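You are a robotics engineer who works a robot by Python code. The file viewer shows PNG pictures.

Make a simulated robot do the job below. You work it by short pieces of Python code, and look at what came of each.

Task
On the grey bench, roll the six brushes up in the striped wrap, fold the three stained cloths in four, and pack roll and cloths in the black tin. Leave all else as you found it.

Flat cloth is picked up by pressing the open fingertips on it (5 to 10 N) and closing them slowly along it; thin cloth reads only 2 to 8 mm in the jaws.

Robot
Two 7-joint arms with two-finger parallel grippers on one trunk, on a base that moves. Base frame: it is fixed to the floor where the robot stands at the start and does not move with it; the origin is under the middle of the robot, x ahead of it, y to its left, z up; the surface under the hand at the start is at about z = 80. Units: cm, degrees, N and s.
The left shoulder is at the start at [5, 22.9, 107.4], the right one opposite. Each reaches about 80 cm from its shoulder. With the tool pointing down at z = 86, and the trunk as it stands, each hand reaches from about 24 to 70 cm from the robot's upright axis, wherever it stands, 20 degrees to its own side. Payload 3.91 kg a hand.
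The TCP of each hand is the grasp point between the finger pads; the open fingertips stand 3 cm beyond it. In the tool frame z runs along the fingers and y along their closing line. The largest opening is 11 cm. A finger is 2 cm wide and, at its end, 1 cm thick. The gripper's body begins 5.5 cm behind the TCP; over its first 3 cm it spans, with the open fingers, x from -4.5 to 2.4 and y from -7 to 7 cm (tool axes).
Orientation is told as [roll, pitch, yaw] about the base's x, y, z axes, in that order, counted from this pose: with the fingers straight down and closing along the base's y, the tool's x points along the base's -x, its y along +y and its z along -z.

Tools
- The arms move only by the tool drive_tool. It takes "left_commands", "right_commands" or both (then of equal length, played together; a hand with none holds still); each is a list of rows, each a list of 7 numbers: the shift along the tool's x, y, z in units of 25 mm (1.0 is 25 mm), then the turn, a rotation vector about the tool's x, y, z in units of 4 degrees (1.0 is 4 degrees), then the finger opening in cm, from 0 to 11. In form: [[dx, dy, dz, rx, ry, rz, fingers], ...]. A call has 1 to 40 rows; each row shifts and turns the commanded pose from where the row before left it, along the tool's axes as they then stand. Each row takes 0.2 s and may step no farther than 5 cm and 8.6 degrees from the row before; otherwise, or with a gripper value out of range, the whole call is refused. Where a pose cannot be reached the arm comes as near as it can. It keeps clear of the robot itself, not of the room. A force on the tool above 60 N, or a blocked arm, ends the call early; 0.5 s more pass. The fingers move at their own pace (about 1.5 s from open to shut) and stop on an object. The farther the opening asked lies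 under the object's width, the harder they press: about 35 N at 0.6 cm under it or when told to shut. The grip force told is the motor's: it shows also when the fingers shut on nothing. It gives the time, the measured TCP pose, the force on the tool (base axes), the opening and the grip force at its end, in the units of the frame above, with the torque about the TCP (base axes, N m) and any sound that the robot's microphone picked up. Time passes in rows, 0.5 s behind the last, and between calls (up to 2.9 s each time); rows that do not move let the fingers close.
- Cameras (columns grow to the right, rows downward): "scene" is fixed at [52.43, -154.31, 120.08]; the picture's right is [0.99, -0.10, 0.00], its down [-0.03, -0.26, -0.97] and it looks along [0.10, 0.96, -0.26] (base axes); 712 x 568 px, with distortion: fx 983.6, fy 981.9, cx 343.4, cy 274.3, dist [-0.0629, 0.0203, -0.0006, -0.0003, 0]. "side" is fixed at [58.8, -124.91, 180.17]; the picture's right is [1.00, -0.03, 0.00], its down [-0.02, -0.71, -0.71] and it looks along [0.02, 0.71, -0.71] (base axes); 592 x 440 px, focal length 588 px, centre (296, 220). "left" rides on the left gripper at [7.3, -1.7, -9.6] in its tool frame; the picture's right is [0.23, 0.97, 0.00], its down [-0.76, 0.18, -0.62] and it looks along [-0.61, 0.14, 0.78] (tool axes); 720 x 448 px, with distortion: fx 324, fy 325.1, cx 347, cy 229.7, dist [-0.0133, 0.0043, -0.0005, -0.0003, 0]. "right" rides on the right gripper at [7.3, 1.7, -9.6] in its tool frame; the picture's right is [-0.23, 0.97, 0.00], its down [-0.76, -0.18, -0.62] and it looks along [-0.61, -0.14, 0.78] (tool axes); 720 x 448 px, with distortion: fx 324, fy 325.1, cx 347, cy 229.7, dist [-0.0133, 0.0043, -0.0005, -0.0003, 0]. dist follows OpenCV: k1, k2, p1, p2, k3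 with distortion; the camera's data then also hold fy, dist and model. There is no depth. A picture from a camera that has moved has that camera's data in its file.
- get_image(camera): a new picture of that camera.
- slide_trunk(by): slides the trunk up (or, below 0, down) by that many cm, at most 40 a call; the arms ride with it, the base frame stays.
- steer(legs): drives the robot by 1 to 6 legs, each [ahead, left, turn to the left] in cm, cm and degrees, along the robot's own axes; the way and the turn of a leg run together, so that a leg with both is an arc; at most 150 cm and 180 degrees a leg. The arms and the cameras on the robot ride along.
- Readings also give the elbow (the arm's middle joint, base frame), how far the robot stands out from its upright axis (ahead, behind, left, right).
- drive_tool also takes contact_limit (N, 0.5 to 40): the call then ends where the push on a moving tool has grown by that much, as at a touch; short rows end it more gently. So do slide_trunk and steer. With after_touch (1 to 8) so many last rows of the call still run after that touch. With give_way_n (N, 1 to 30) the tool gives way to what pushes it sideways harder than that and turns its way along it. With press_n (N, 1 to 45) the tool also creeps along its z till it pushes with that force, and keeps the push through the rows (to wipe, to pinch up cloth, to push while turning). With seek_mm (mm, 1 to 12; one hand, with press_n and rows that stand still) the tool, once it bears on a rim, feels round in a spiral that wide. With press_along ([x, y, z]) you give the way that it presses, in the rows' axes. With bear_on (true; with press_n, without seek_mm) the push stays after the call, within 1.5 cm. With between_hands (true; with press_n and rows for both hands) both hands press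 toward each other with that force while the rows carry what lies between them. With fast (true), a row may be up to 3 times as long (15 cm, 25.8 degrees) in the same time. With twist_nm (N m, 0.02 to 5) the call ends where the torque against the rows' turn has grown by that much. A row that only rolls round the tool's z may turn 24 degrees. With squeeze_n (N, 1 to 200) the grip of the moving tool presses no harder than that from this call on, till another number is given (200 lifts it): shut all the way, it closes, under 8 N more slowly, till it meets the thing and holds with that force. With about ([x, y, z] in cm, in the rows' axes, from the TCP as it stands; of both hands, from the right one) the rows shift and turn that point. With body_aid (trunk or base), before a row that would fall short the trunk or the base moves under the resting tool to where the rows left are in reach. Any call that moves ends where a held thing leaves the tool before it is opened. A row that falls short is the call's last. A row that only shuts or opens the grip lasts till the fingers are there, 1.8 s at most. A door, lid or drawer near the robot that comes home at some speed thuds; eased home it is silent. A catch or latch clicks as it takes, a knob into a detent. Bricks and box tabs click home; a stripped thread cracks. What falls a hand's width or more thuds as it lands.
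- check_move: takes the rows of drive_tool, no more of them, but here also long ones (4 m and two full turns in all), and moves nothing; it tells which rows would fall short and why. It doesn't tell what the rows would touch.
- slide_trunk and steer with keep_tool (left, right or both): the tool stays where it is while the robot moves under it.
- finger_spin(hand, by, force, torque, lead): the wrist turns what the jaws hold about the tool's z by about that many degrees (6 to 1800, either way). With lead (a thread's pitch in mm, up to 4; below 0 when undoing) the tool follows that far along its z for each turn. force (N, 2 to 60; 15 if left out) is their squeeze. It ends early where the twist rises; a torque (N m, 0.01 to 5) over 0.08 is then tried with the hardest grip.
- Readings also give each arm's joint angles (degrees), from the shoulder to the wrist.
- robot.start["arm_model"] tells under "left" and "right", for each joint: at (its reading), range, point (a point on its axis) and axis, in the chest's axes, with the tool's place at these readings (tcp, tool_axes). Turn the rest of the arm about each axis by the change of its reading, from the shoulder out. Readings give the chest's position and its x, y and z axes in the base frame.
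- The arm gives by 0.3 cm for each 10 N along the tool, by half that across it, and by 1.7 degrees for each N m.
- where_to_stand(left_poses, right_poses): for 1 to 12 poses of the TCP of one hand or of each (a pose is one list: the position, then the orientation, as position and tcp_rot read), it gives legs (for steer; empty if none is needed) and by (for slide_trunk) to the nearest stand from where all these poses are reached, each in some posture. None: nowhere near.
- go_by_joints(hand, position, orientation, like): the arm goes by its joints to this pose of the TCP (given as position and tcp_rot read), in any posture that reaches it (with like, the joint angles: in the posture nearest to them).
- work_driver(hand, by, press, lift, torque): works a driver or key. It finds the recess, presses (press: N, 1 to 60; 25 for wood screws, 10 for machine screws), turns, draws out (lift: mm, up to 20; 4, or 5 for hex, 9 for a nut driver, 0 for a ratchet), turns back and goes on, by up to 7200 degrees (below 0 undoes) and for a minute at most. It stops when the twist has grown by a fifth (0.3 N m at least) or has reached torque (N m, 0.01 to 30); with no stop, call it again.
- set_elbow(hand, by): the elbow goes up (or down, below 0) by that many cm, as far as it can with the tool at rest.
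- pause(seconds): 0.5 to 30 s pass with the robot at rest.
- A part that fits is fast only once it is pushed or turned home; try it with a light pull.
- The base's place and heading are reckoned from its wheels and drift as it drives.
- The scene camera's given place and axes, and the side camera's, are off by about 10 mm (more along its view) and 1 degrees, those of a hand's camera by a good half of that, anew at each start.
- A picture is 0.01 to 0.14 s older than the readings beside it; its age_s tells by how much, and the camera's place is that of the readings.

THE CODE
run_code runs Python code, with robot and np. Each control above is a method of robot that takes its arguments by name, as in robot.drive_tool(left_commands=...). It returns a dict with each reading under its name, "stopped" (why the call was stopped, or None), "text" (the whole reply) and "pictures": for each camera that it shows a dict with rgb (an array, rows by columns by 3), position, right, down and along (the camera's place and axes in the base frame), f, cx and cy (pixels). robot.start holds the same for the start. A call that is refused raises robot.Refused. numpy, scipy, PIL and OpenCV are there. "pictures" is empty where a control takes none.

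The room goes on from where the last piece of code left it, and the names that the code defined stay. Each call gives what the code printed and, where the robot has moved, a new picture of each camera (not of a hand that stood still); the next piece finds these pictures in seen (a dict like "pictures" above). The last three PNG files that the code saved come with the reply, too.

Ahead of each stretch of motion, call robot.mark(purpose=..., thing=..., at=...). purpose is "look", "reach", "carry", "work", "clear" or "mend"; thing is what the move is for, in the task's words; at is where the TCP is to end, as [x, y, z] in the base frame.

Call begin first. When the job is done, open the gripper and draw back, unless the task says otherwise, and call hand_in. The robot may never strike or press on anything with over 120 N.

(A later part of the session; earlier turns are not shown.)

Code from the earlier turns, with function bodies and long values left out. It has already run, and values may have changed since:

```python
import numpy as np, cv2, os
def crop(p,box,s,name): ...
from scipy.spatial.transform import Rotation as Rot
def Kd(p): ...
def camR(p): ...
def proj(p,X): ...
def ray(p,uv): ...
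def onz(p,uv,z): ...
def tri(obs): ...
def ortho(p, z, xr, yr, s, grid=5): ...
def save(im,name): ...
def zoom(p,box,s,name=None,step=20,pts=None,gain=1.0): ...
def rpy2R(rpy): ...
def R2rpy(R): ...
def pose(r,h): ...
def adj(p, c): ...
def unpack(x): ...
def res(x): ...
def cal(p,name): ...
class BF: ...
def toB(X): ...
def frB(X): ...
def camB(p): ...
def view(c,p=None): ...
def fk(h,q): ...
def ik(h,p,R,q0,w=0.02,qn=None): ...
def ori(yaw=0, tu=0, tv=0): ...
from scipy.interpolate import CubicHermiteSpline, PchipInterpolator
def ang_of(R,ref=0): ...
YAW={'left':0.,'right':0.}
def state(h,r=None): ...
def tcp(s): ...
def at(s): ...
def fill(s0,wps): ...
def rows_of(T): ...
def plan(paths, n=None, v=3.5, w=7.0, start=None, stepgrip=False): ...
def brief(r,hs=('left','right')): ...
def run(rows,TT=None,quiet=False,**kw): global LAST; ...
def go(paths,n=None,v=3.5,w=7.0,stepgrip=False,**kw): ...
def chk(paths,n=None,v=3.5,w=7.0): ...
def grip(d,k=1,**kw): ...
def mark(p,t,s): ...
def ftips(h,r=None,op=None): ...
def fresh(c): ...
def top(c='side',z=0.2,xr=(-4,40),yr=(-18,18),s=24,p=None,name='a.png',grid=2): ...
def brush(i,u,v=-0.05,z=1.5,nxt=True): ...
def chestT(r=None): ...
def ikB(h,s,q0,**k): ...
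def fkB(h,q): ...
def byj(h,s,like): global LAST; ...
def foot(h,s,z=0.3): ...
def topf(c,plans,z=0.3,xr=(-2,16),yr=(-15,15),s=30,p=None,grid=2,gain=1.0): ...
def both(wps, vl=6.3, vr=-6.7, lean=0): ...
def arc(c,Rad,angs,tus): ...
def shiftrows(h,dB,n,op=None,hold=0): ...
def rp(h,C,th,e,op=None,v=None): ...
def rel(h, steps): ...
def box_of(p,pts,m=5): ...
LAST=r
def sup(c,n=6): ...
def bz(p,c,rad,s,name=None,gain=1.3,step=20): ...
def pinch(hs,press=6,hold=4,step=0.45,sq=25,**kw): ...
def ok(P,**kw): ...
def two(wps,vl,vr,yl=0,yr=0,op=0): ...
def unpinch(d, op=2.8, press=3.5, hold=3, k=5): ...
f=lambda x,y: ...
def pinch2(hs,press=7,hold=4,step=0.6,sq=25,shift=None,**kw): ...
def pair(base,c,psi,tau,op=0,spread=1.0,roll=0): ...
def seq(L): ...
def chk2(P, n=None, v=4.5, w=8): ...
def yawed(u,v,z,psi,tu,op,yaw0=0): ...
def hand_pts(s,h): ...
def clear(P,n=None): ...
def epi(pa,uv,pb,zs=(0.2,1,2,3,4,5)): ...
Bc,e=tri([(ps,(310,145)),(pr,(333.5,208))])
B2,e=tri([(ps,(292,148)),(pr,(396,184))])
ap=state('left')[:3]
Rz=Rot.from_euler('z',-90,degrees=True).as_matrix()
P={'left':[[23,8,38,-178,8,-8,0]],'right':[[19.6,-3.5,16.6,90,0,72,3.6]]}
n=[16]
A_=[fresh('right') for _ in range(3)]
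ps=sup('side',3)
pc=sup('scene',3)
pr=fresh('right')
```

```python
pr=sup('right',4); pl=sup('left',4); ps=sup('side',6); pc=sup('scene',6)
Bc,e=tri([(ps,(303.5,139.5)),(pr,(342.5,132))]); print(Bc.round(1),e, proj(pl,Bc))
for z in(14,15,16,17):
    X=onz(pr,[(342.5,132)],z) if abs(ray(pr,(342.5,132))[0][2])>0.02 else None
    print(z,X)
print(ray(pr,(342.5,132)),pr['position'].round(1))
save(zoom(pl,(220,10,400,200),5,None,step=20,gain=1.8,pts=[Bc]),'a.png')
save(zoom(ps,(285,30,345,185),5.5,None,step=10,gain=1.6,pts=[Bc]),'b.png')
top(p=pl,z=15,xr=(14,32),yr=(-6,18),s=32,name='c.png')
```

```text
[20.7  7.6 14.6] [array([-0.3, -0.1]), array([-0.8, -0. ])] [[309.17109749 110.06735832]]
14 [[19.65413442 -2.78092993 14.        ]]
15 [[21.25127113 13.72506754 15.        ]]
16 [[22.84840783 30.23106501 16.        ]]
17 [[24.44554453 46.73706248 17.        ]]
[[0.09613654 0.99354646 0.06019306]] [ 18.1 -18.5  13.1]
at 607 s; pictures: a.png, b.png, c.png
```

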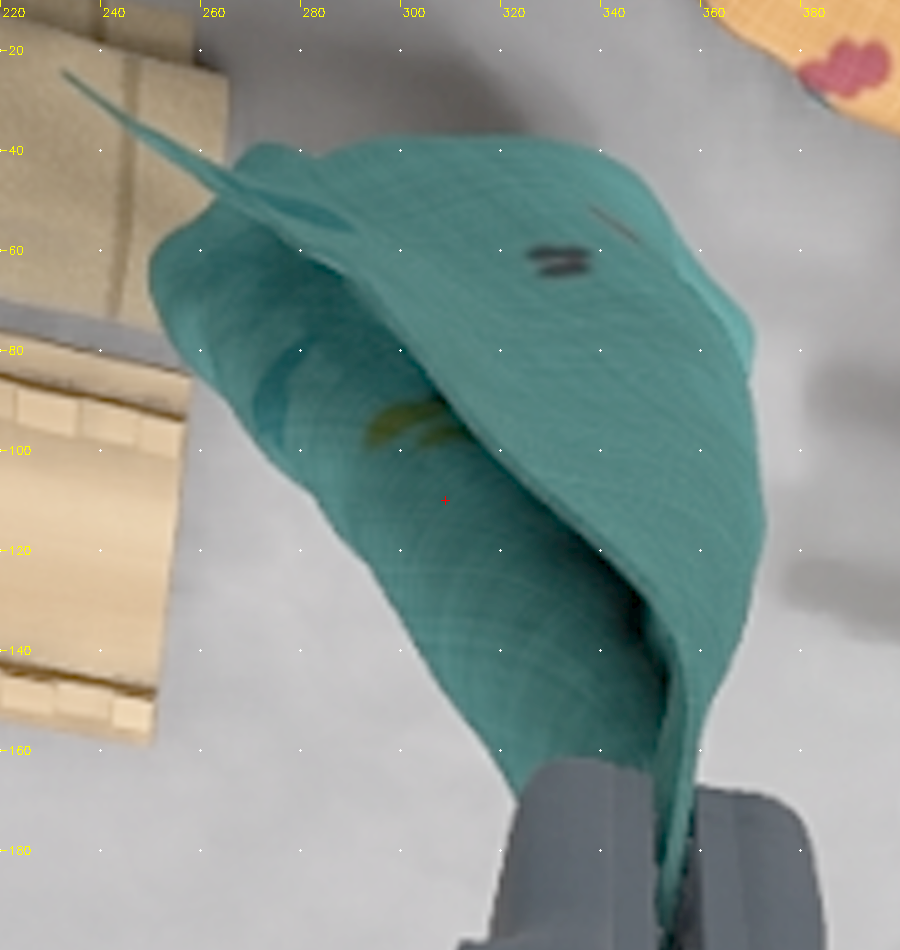

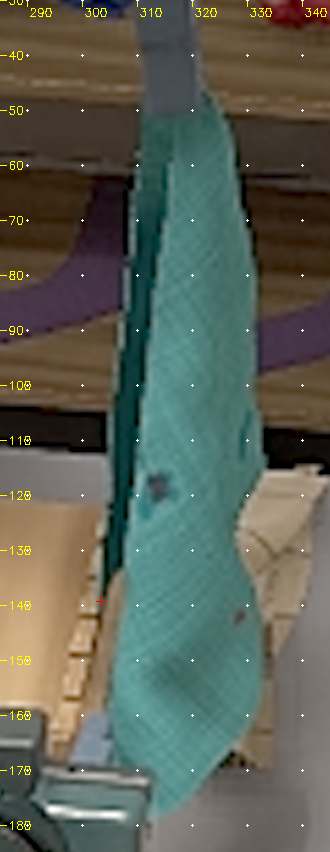

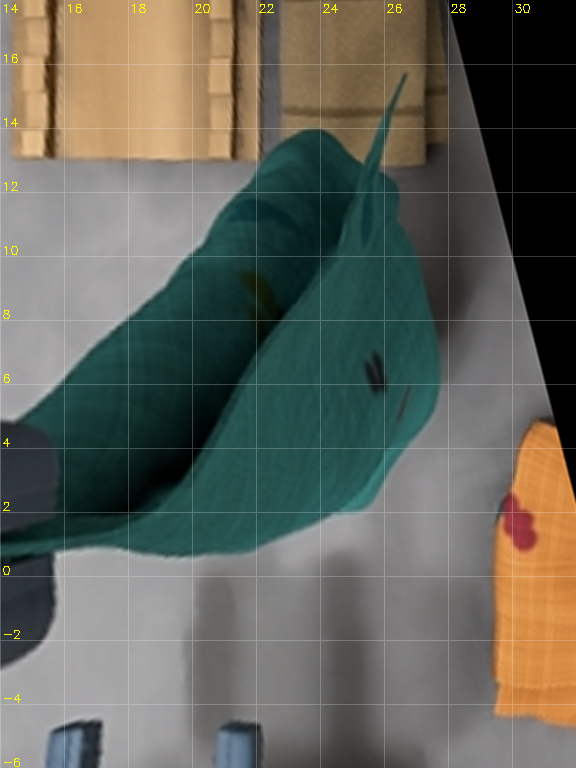

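```python
def sideways(h,p,psi,tilt,op):
    sg=1 if h=='right' else -1
    Q=Rot.from_euler('z',psi,degrees=True).as_matrix()@ori(90*sg,0,tilt*sg)
    return Q,np.array(p,float),op
def goR(h,wps,n,**kw):
    # waypoints as (R,tip position,opening); slerp in between
    from scipy.spatial.transform import Slerp
    s=state(h); Rs=[ori(*s[3:6])]+[w[0] for w in wps]; ps_=np.array([s[:3]]+[w[1] for w in wps]); os_=[s[6]]+[w[2] for w in wps]
    t=np.r_[0,np.cumsum(n)]; tt=np.arange(t[-1]+1)
    d=PchipInterpolator(t,ps_).derivative()(t) if len(t)>2 else np.zeros((2,3))
    d[0]=0.4*(ps_[1]-ps_[0])/n[0]; d[-1]=0.3*(ps_[-1]-ps_[-2])/n[-1]
    Pp=CubicHermiteSpline(t,ps_,d)(tt); Rr=Slerp(t,Rot.from_matrix(np.array(Rs)))(tt).as_matrix(); O=np.interp(tt,t,os_)
    T=[p-3*R[:,2] for p,R in zip(Pp,Rr)]; rows=[]
    for i in range(1,len(tt)):
        rows.append(list(Rr[i-1].T@(T[i]-T[i-1])/2.5)+list(Rot.from_matrix(Rr[i-1].T@Rr[i]).as_rotvec(degrees=True)/4)+[O[i]])
    rows=np.array(rows); assert np.linalg.norm(rows[:,:3],axis=1).max()<1.99 and np.linalg.norm(rows[:,3:6],axis=1).max()<2.14,(np.linalg.norm(rows[:,:3],axis=1).max(),np.linalg.norm(rows[:,3:6],axis=1).max())
    return rows
def okrows(rows):
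    t=robot.check_move(**{h+'_commands':np.array(rows[h]).round(4).tolist() for h in rows})['text']; print(t); assert 'every row is in reach' in t
Q=sideways('right',(0,0,0),-35,76,3)[0]; d=Q[:,2]; print(d.round(2),Q[:,1].round(2))
side_=np.array([np.cos(np.radians(35)),-np.sin(np.radians(35)),0])
G=Bc+[0,0,1.1]-0.5*side_
rows={'right':goR('right',[(Q,G-2.5*d,3.2)],[9])}; okrows(rows)
mark('reach','teal cloth',list(G)+list(ang_of(Q,90))+[3.2])
run(rows)
pr2=sup('right',3); ps=sup('side',3)
save(zoom(pr2,(240,40,480,300),3.5,None,step=20,gain=1.6,pts=[Bc]),'a.png')
save(bz(ps,np.array([20,6,17.]),10,700),'b.png')
```

```text
[ 0.56  0.79 -0.24] [-0.82  0.57  0.  ]
every row is in reach
right [18.93, 5.92, 16.34, 19.01, 66.58, 52.81, 3.2] w 3.16 gf 0.0 F [-1.5, 0.9, -1.3] q [57, 36, -66, 123, 30, -38, 39]
t 609.0 stopped None ["right joints allow a turn about the tool's z of: [180.0, -330.0]"]
at 609 s; pictures: scene, right, side, a.png, b.png
```

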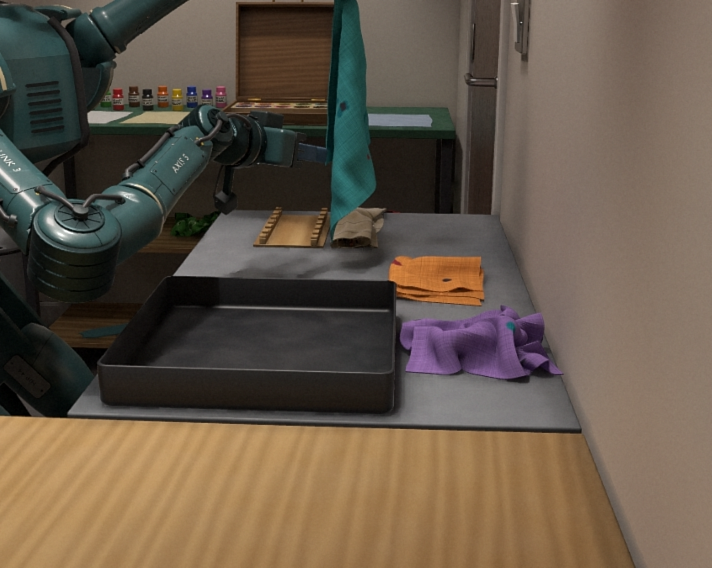

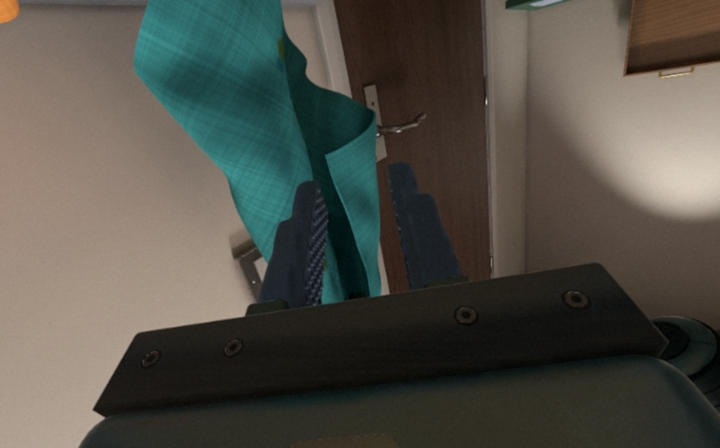

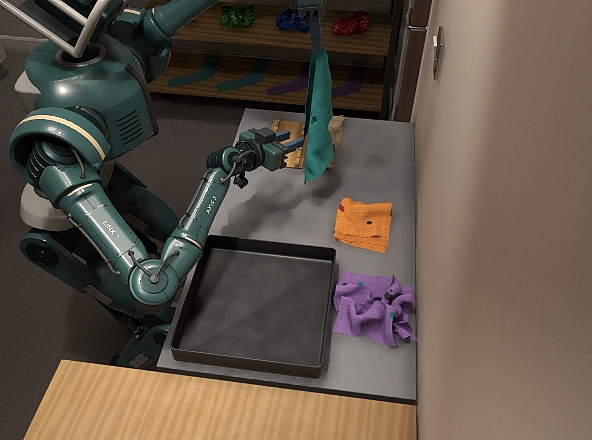

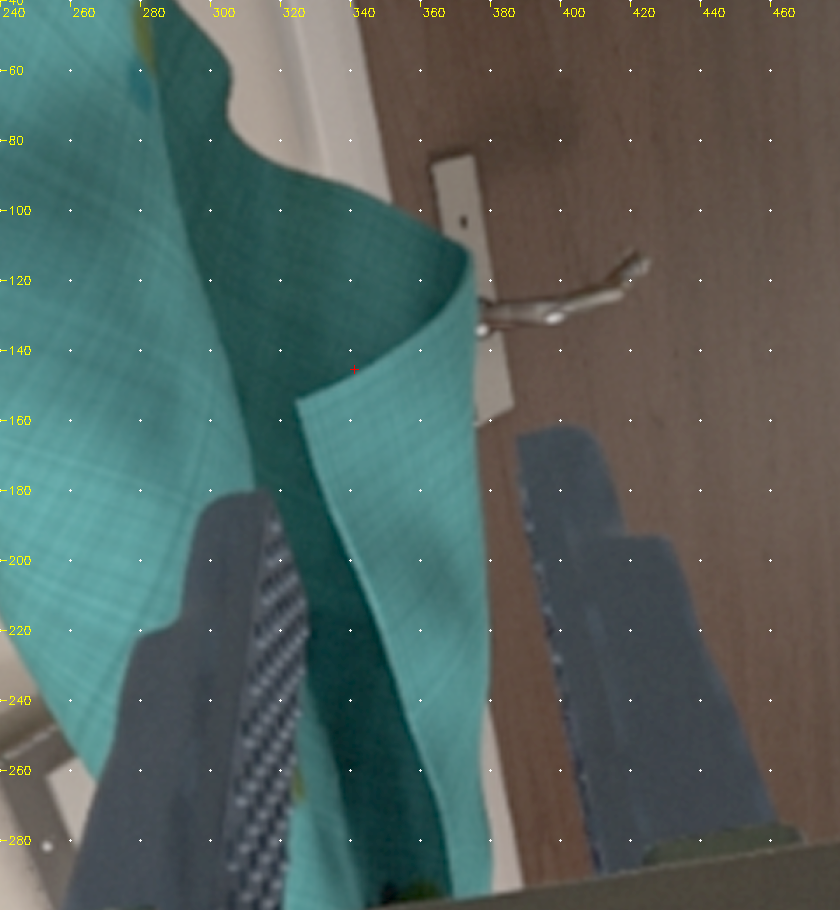

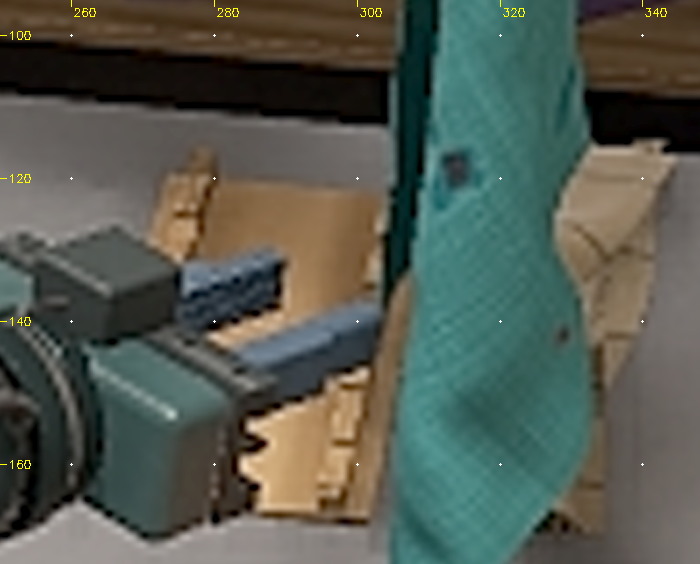

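```python
B3,e=tri([(pr,(342.5,132)),(pr2,(325,154))]); print(B3.round(2),e)
B4,e=tri([(ps,(303.5,139.5)),(pr2,(325,154))]); print(B4.round(2),e)
Bf=(B3+B4)/2
s=state('right'); Rn=ori(*s[3:6]); print('in tool',(Rn.T@(Bf-s[:3])).round(2))
Q=sideways('right',(0,0,0),-28,76,3)[0]; d=Q[:,2]
# corner 0.2 cm inside the pad's lower side, 2.1 cm deep, 0.5 cm from the far finger
G=Bf+2.1*d-0.8*Q[:,0]+0.6*Q[:,1]; print(G.round(1),Q[:,0].round(2),Q[:,1].round(2))
rows={'right':goR('right',[(Q,G-2.8*d,3.2),(Q,G,3.2)],[3,5])}; okrows(rows)
mark('reach','teal cloth',list(G)+list(ang_of(Q,90))+[3.2])
run(rows)
p1=fresh('right')
save(zoom(p1,(240,60,480,300),3,None,step=20,gain=1.6),'a.png')
```

```text
[20.5   6.07 14.56] [array([0.2, 0.4]), array([-0.2, -0.5])]
[21.03  6.87 14.93] [array([0.6, 0.9]), array([4.4, 2.4])]
in tool [ 1.18 -1.19  1.84]
[21.3  8.7 15. ] [-0.11 -0.21 -0.97] [-0.88  0.47  0.  ]
every row is in reach
right [21.24, 8.81, 15.02, 24.22, 62.24, 58.95, 3.2] w 3.16 gf 0.0 F [-1.7, 0.9, -1.5] q [64, 33, -74, 112, 42, -26, 29]
t 611.0 stopped None ["right joints allow a turn about the tool's z of: [200.0, -340.0]"]
at 611 s; pictures: scene, right, side, a.png
```

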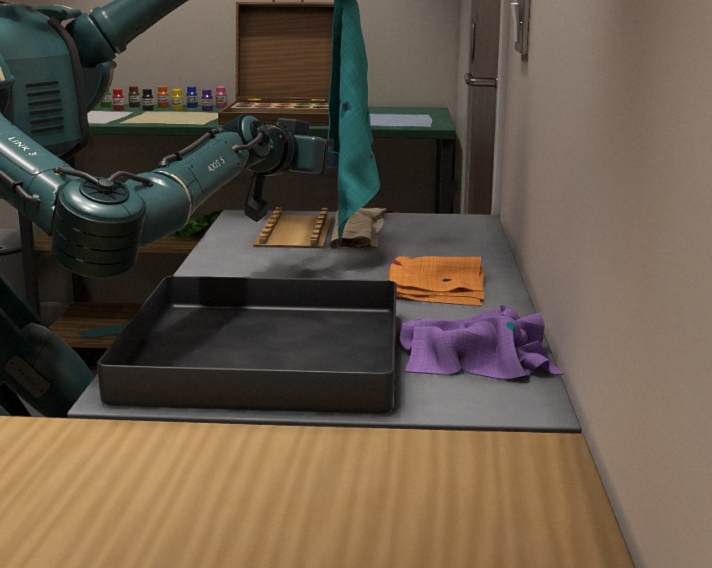

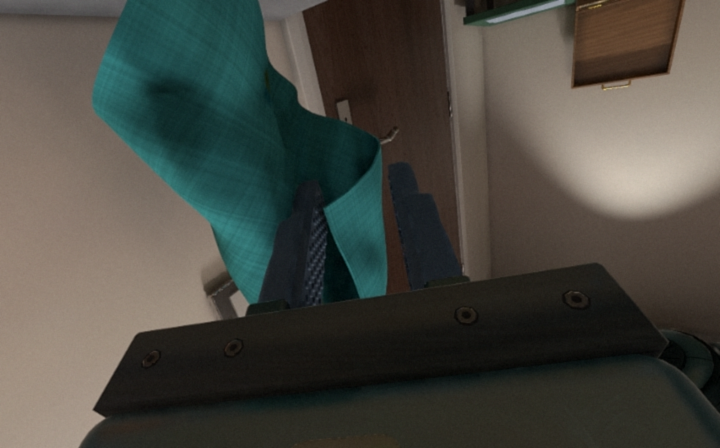

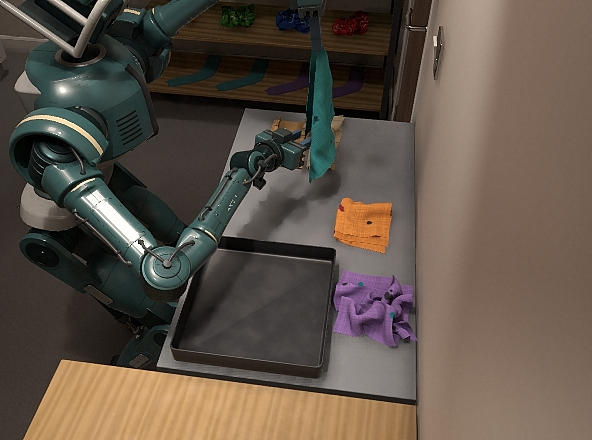

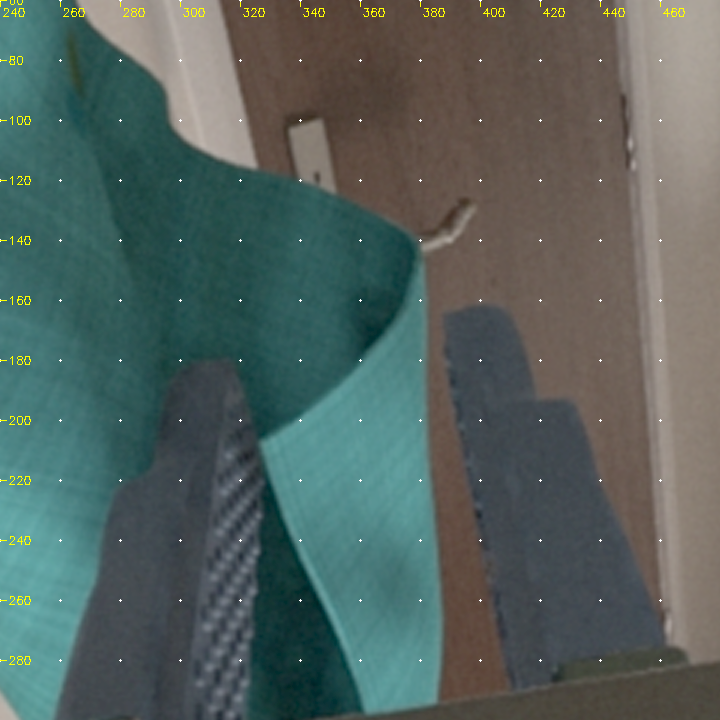

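```python
p1=fresh('right'); s=state('right'); Rn=ori(*s[3:6])
for z in (14.55,14.9):
    X=onz(p1,[(326.5,206)],z)[0]; print(X.round(1),(Rn.T@(X-s[:3])).round(2))
save(zoom(p1,(240,60,480,300),3,None,step=20,gain=1.6),'a.png')
```

```text
[20.8  5.8 14.6] [ 1.15 -1.   -2.68]
[21.4  6.6 14.9] [ 0.57 -1.2  -1.8 ]
at 612 s; pictures: a.png
```

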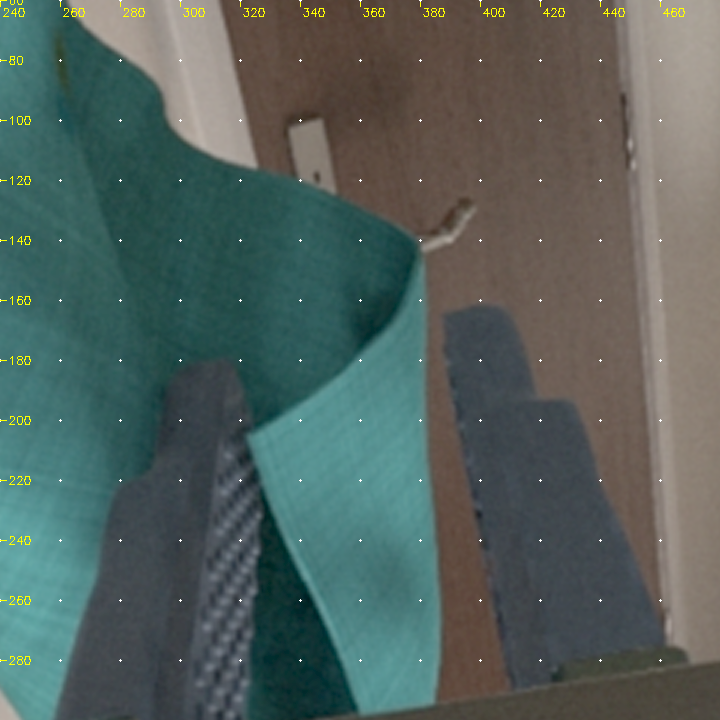

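```python
grip({'right':0},k=2,squeeze_n=25)
assert LAST['right_grip_width']>0.05
Qm=sideways('right',(0,0,0),-14,40,0)[0]
rows={'right':goR('right',[(Qm,np.array([16,-1.5,22.5]),0),(ori(90,0,0),np.array([10.5,-11.8,27.0]),0)],[9,10]),
      'left':goR('left',[(ori(-130,4,-14),np.array([16.5,11,36.]),0),(ori(-90,0,-22),np.array([10.5,10.2,27.6]),0)],[9,10])}
okrows(rows)
mark('work','teal cloth',[10.5,-11.8,27,90,0,0,0])
YAW['left']=-90;YAW['right']=90
run(rows)
save(bz(sup('side',2),np.array([10,0,14.]),18,700),'a.png')
save(bz(sup('scene',2),np.array([10,0,14.]),18,700),'b.png')
```

```text
right [21.23, 8.78, 15.02, 24.22, 62.24, 58.95, 0.0] w 0.19 gf 21.1 F [-1.7, 0.9, -1.5] q [64, 33, -74, 112, 42, -26, 29]
t 613.8 stopped None ["right joints allow a turn about the tool's z of: [200.0, -340.0]"]
every row is in reach
right [10.52, -11.86, 26.99, 89.85, -0.1, -0.1, 0.0] w 0.19 gf 20.9 F [0.3, 0.2, -0.3] q [118, 34, -85, 102, 118, -105, -17]
left [10.47, 10.17, 27.59, -90.14, -0.24, -22.3, 0.0] w 0.19 gf 21.3 F [-0.6, -0.5, -0.1] q [121, 46, -90, 107, 127, -84, -25]
t 618.2 stopped None ["left joints allow a turn about the tool's z of: [160.0, -220.0]", "right joints allow a turn about the tool's z of: [220.0, -160.0]"]
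at 619 s; pictures: scene, right, left, side, a.png, b.png
```

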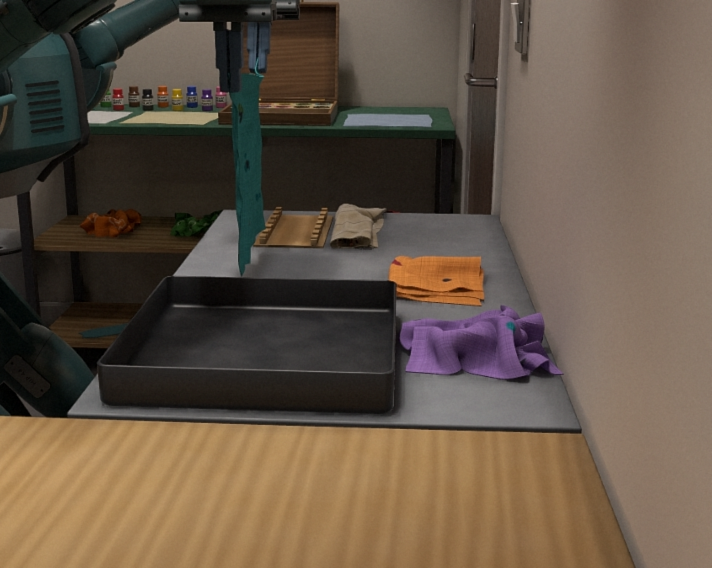

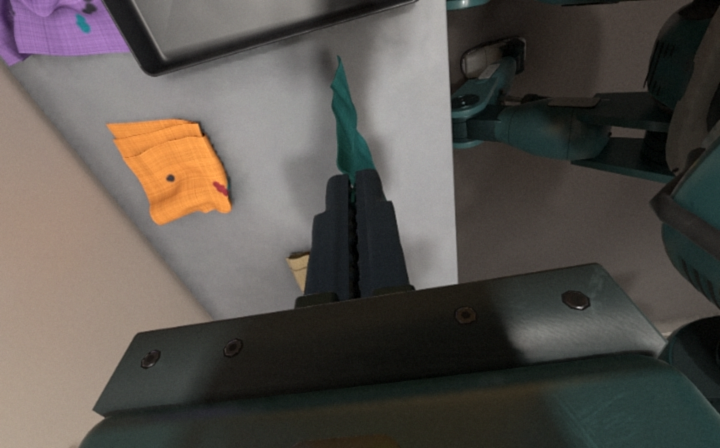

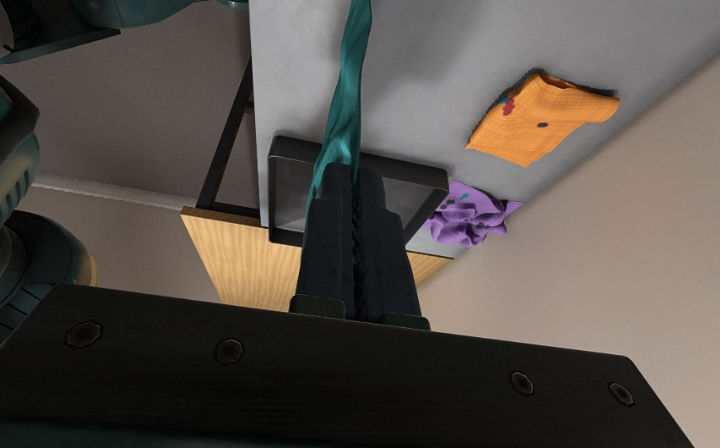

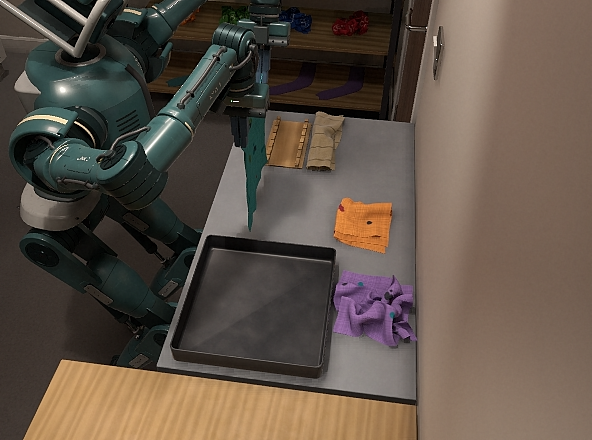

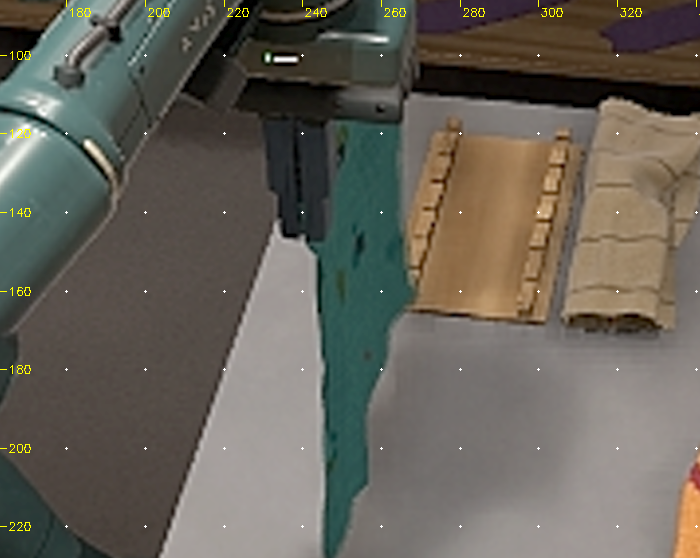

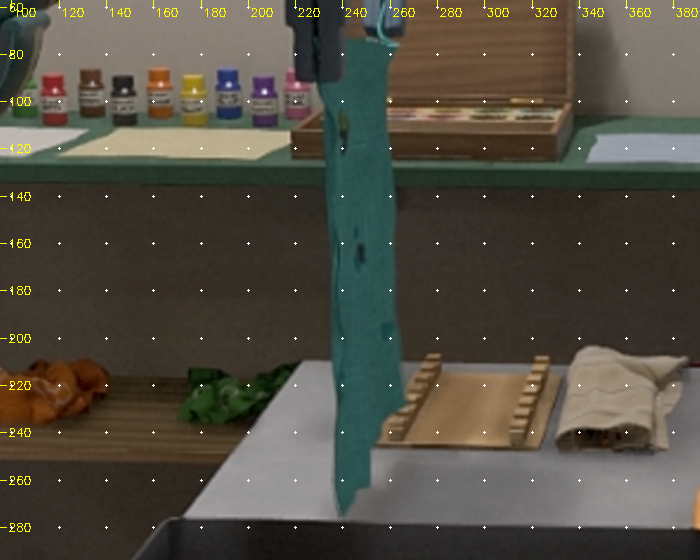

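```python
pc=sup('scene',3); ps=sup('side',3); pr=fresh('right')
print(tri([(pc,(241,276)),(ps,(249.5,233)),(pr,(337,56))]))
print(tri([(pc,(266,228)),(ps,(268.5,162))]))
def drapeP(W,vl,vr,dzl=0.0,tvl=-22,tvr=0):
    return {'left':[[w[0],vl,w[1]+dzl,-90,w[2],tvl,0] for w in W],'right':[[w[0],vr,w[1],90,w[2],tvr,0] for w in W]}
W=[(10.3,23.3,0),(12.6,22.1,0),(16,19.7,0),(20,15.8,3),(22.8,11.8,10),(20.5,8,28),(15.5,4.3,40),(12.8,2,45)]
P=drapeP(W,10.6,-11.9,0.5); chk(P); clear(P)
```

```text
(array([ 11.53037931, -13.58855017,   3.60440066]), [array([-0.1,  1.3]), array([ 0.4, -1.3]), array([-0. , -2.1])])
(array([11.45350187, 10.89479789,  3.86817336]), [array([0.6, 0. ]), array([-0.3, -0. ])])
18 rows: every row is in reach
{'l:rack': np.float64(1.0), 'l:bench': np.float64(1.53), 'r:tinL': np.float64(0.7), 'r:tinN': np.float64(0.7), 'r:bench': np.float64(1.29)}
at 620 s; pictures: scene, side
```

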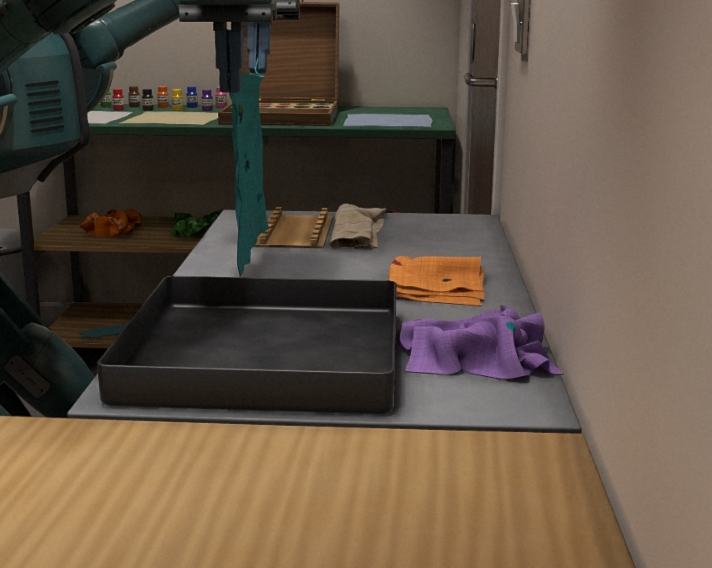

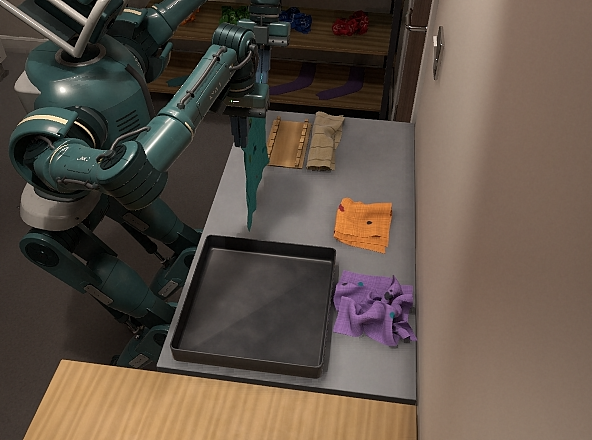

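```python
W=[(9.5,23.5,0),(12.6,22.5,0),(16,20.2,0),(20,16.3,3),(23.0,12.0,10)]
P=drapeP(W,11.0,-11.5,0.4); n=[4,4,4,4,5]; ok(P,n=n)
mark('work','teal cloth',P['right'][-1])
go(P,n=n)
ps=sup('side',3); pr=fresh('right'); pl=fresh('left')
save(np.hstack([top(p=q,z=0.2,xr=(4,28),yr=(-16,15),s=19,name=None) for q in (ps,pl,pr)]),'a.png')
```

```text
21 rows: every row is in reach
left [23.12, 11.0, 12.43, -90.15, 10.26, -21.9, 0.0] w 0.19 gf 21.2 F [-0.4, -0.6, 0.0] q [103, 42, -99, 98, 105, -65, -39]
right [23.0, -11.45, 12.06, 90.03, 10.0, 0.11, 0.0] w 0.19 gf 21.2 F [0.7, 0.6, 0.0] q [103, 31, -97, 95, 92, -85, -27]
t 624.5 stopped None ["left joints allow a turn about the tool's z of: [130.0, -230.0]", "right joints allow a turn about the tool's z of: [200.0, -140.0]"]
at 625 s; pictures: scene, right, left, side, a.png
```

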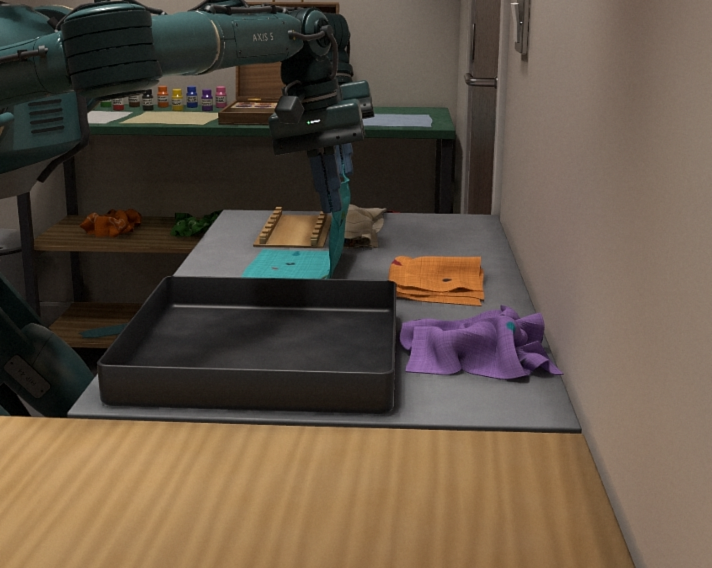

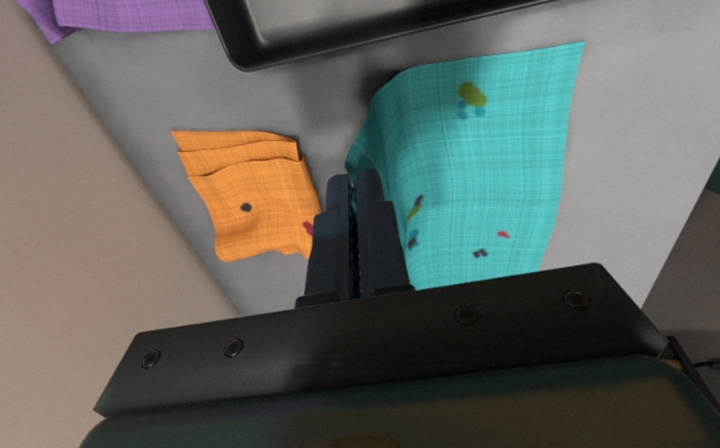

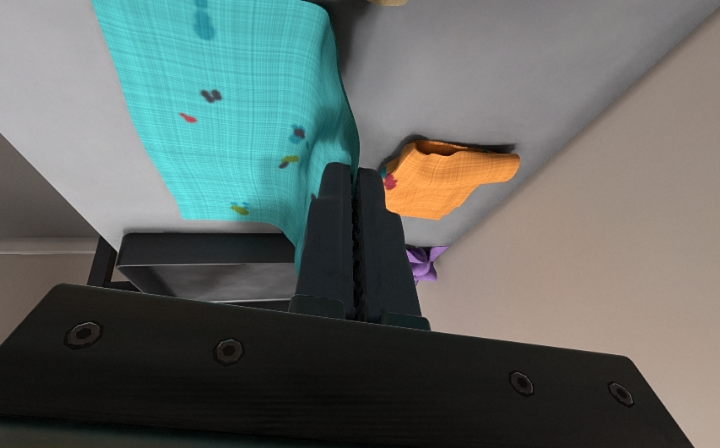

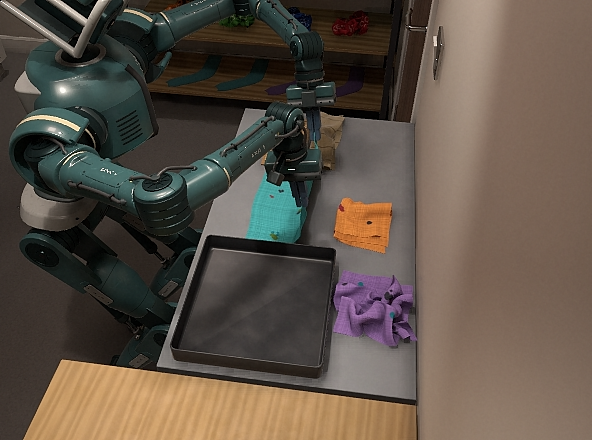

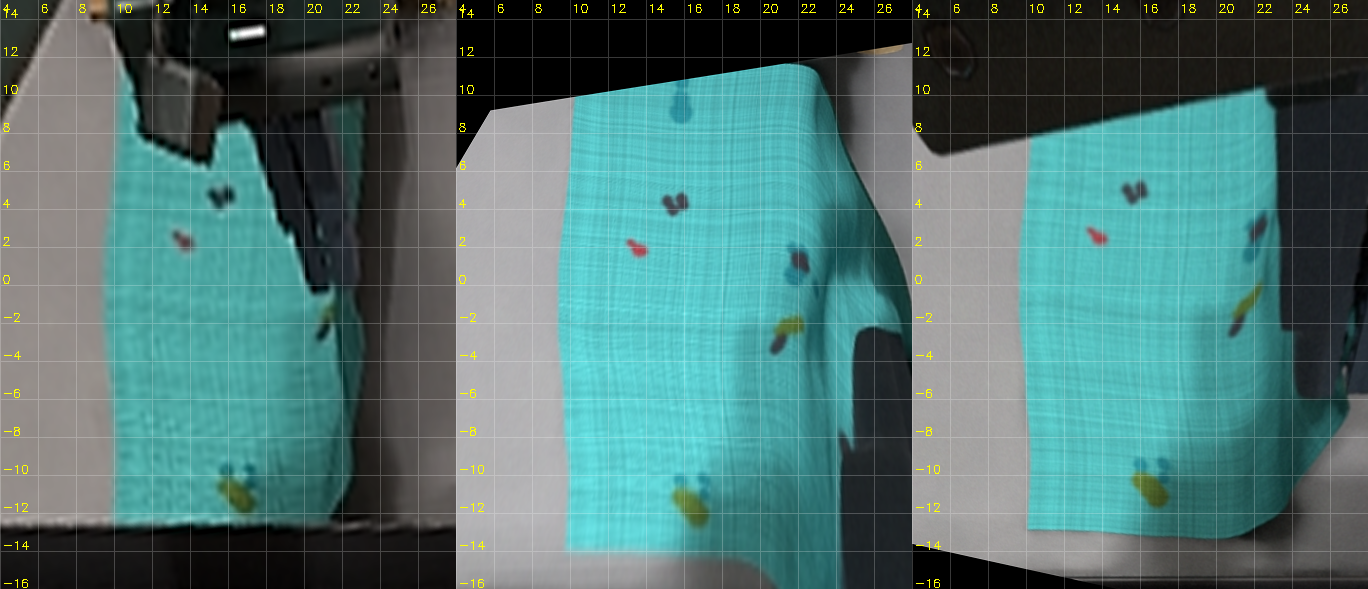

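```python
W=[(21,8.5,25),(16.6,4.9,33),(13.1,2.7,35),(12.6,2.05,35)]
P=drapeP(W,11.0,-11.5,0.3)
for w in P['left']: w[0]-=0.4
n=[4,4,4,2]; ok(P,n=n); c=clear(P,n)
assert min(v for k,v in c.items() if 'bench' not in k)>1.0
mark('work','teal cloth',P['right'][-1])
go(P,n=n)
ps=sup('side',3); pr=fresh('right'); pl=fresh('left')
save(np.hstack([top(p=q,z=0.4,xr=(4,28),yr=(-16,15),s=19,name=None) for q in (ps,pl,pr)]),'a.png')
```

```text
14 rows: every row is in reach
{'l:rack': np.float64(1.0), 'l:bench': np.float64(1.47), 'r:tinL': np.float64(1.3), 'r:tinN': np.float64(1.4), 'r:bench': np.float64(1.48)}
Traceback (most recent call last):
  File "code195", line 5, in <module>
    assert min(v for k,v in c.items() if 'bench' not in k)>1.0
           ^^^^^^^^^^^^^^^^^^^^^^^^^^^^^^^^^^^^^^^^^^^^^^^^^^^
AssertionError
at 625 s; pictures: scene, side
```

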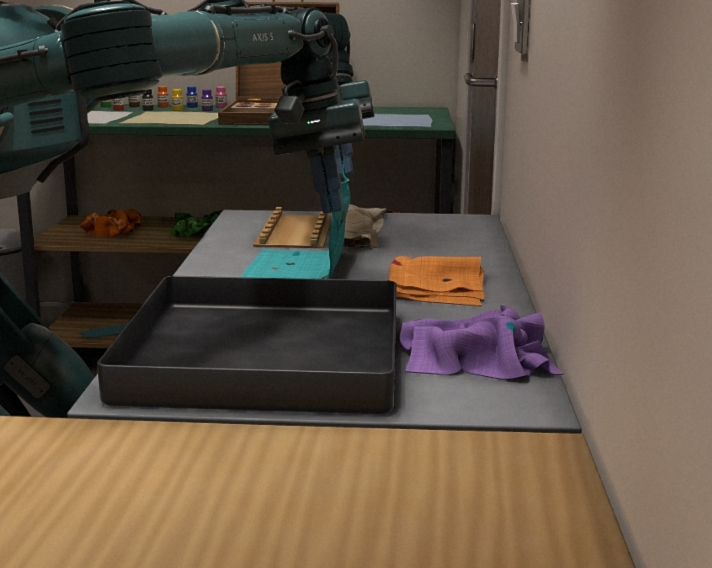

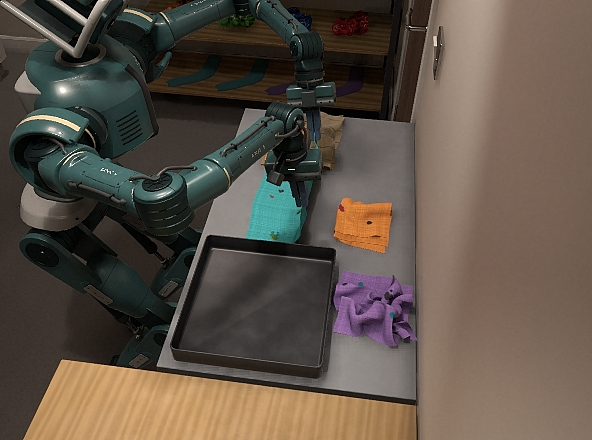

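```python
P=drapeP(W,11.0,-11.5,0.3,tvl=-12)
for w in P['left']: w[0]-=0.4
P['left'][0][5]=-18
ok(P,n=n); c=clear(P,n)
assert min(v for k,v in c.items() if 'bench' not in k)>1.1
mark('work','teal cloth',P['right'][-1])
go(P,n=n)
ps=sup('side',3); pr=fresh('right'); pl=fresh('left')
save(np.hstack([top(p=q,z=0.4,xr=(4,28),yr=(-16,15),s=19,name=None) for q in (ps,pl,pr)]),'a.png')
```

```text
14 rows: every row is in reach
{'l:rack': np.float64(1.5), 'l:bench': np.float64(1.61), 'r:tinL': np.float64(1.3), 'r:tinN': np.float64(1.4), 'r:bench': np.float64(1.48)}
left [12.19, 10.93, 2.36, -90.02, 34.9, -11.99, 0.0] w 0.19 gf 21.4 F [-0.5, -0.6, 0.1] q [94, 47, -114, 138, 38, -67, 12]
right [12.61, -11.54, 1.99, 89.98, 34.9, 0.11, 0.0] w 0.19 gf 21.9 F [0.7, 0.5, -0.3] q [93, 38, -111, 135, 43, -82, 16]
t 627.8 stopped None ["left joints allow a turn about the tool's z of: [210.0, -240.0]", "right joints allow a turn about the tool's z of: [240.0, -220.0]"]
at 628 s; pictures: scene, right, left, side, a.png
```

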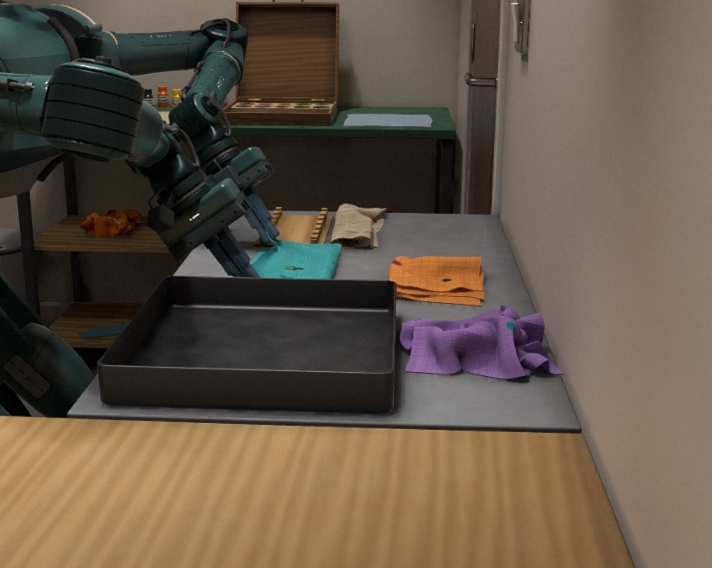

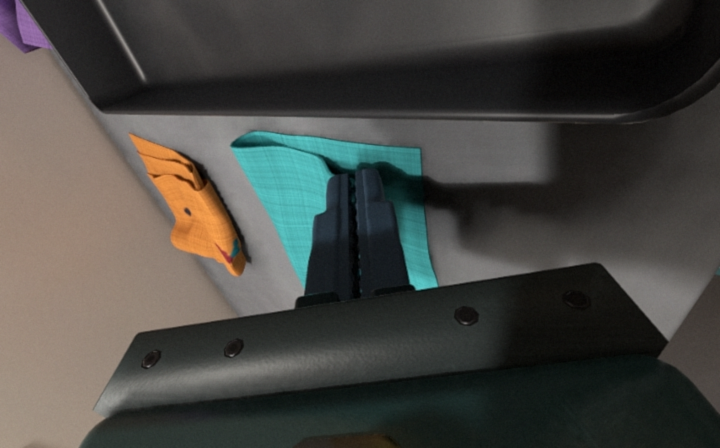

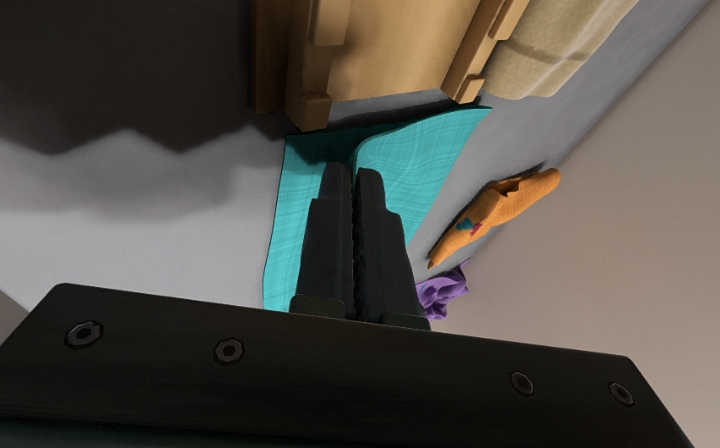

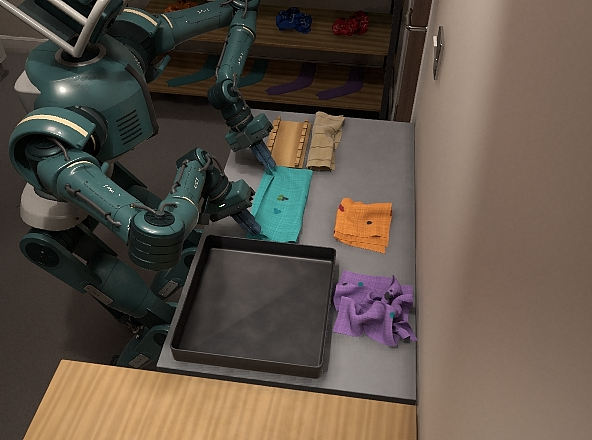

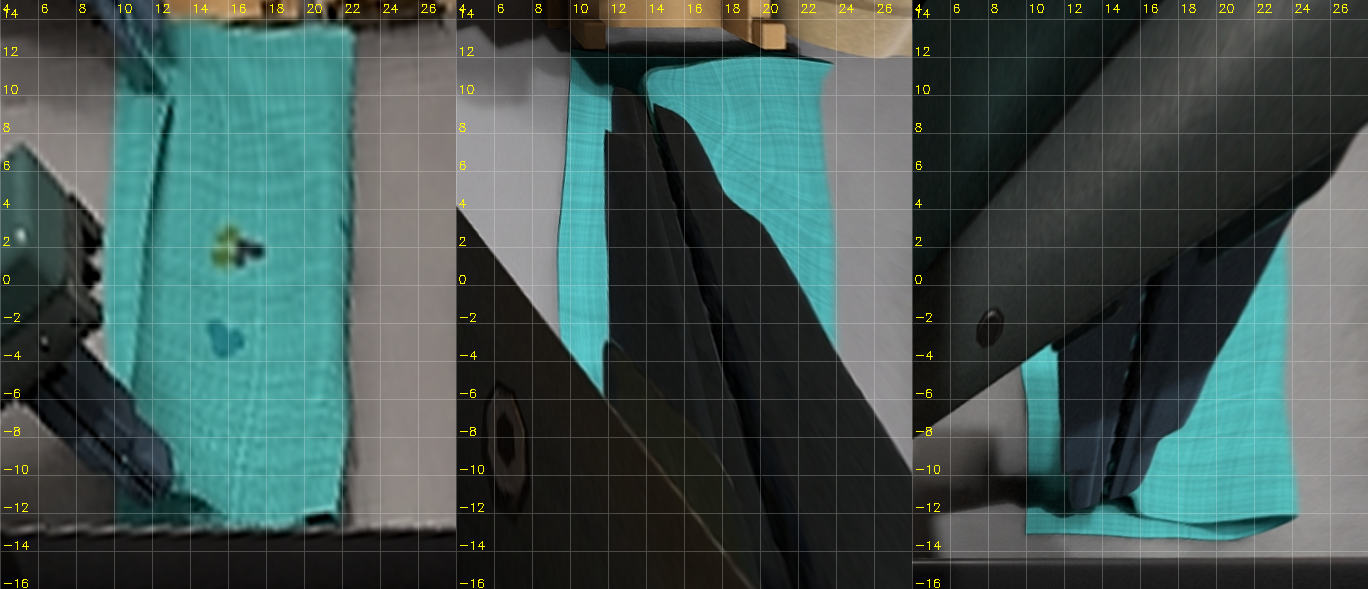

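```python
P={'left':[[11.2,11.0,2.2,-90,35,-12,0],[10.0,11.0,2.7,-90,35,-12,2.6],[8.8,10.5,5.5,-90,30,-10,3.6]],
   'right':[[12.3,-11.6,1.95,90,35,0,0],[11.1,-11.6,2.6,90,35,0,2.6],[9.6,-11.2,5.5,90,30,0,3.6]]}
n=[3,4,4]; ok(P,n=n); c=clear(P,n)
assert min(v for k,v in c.items() if 'bench' not in k)>1.0
mark('clear','teal cloth',P['right'][-1])
go(P,n=n)
ps=sup('side',3); pr=fresh('right'); pl=fresh('left')
save(np.hstack([top(p=q,z=0.4,xr=(4,28),yr=(-16,15),s=19,name=None) for q in (ps,pl,pr)]),'a.png')
```

```text
11 rows: every row is in reach
{'l:rack': np.float64(1.4), 'l:bench': np.float64(1.2), 'r:tinL': np.float64(1.1), 'r:tinN': np.float64(1.1), 'r:bench': np.float64(1.2)}
left [8.72, 10.55, 5.58, -89.96, 29.93, -9.91, 3.6] w 3.62 gf 0.0 F [-0.5, -0.2, -0.2] q [100, 45, -110, 143, 52, -73, 14]
right [9.58, -11.13, 5.57, 90.13, 30.0, 0.07, 3.6] w 3.67 gf 0.0 F [0.6, 0.3, -0.1] q [97, 38, -104, 140, 56, -86, 15]
t 630.6 stopped None ["left joints allow a turn about the tool's z of: [220.0, -200.0]", "right joints allow a turn about the tool's z of: [180.0, -220.0]"]
at 631 s; pictures: scene, right, left, side, a.png
```

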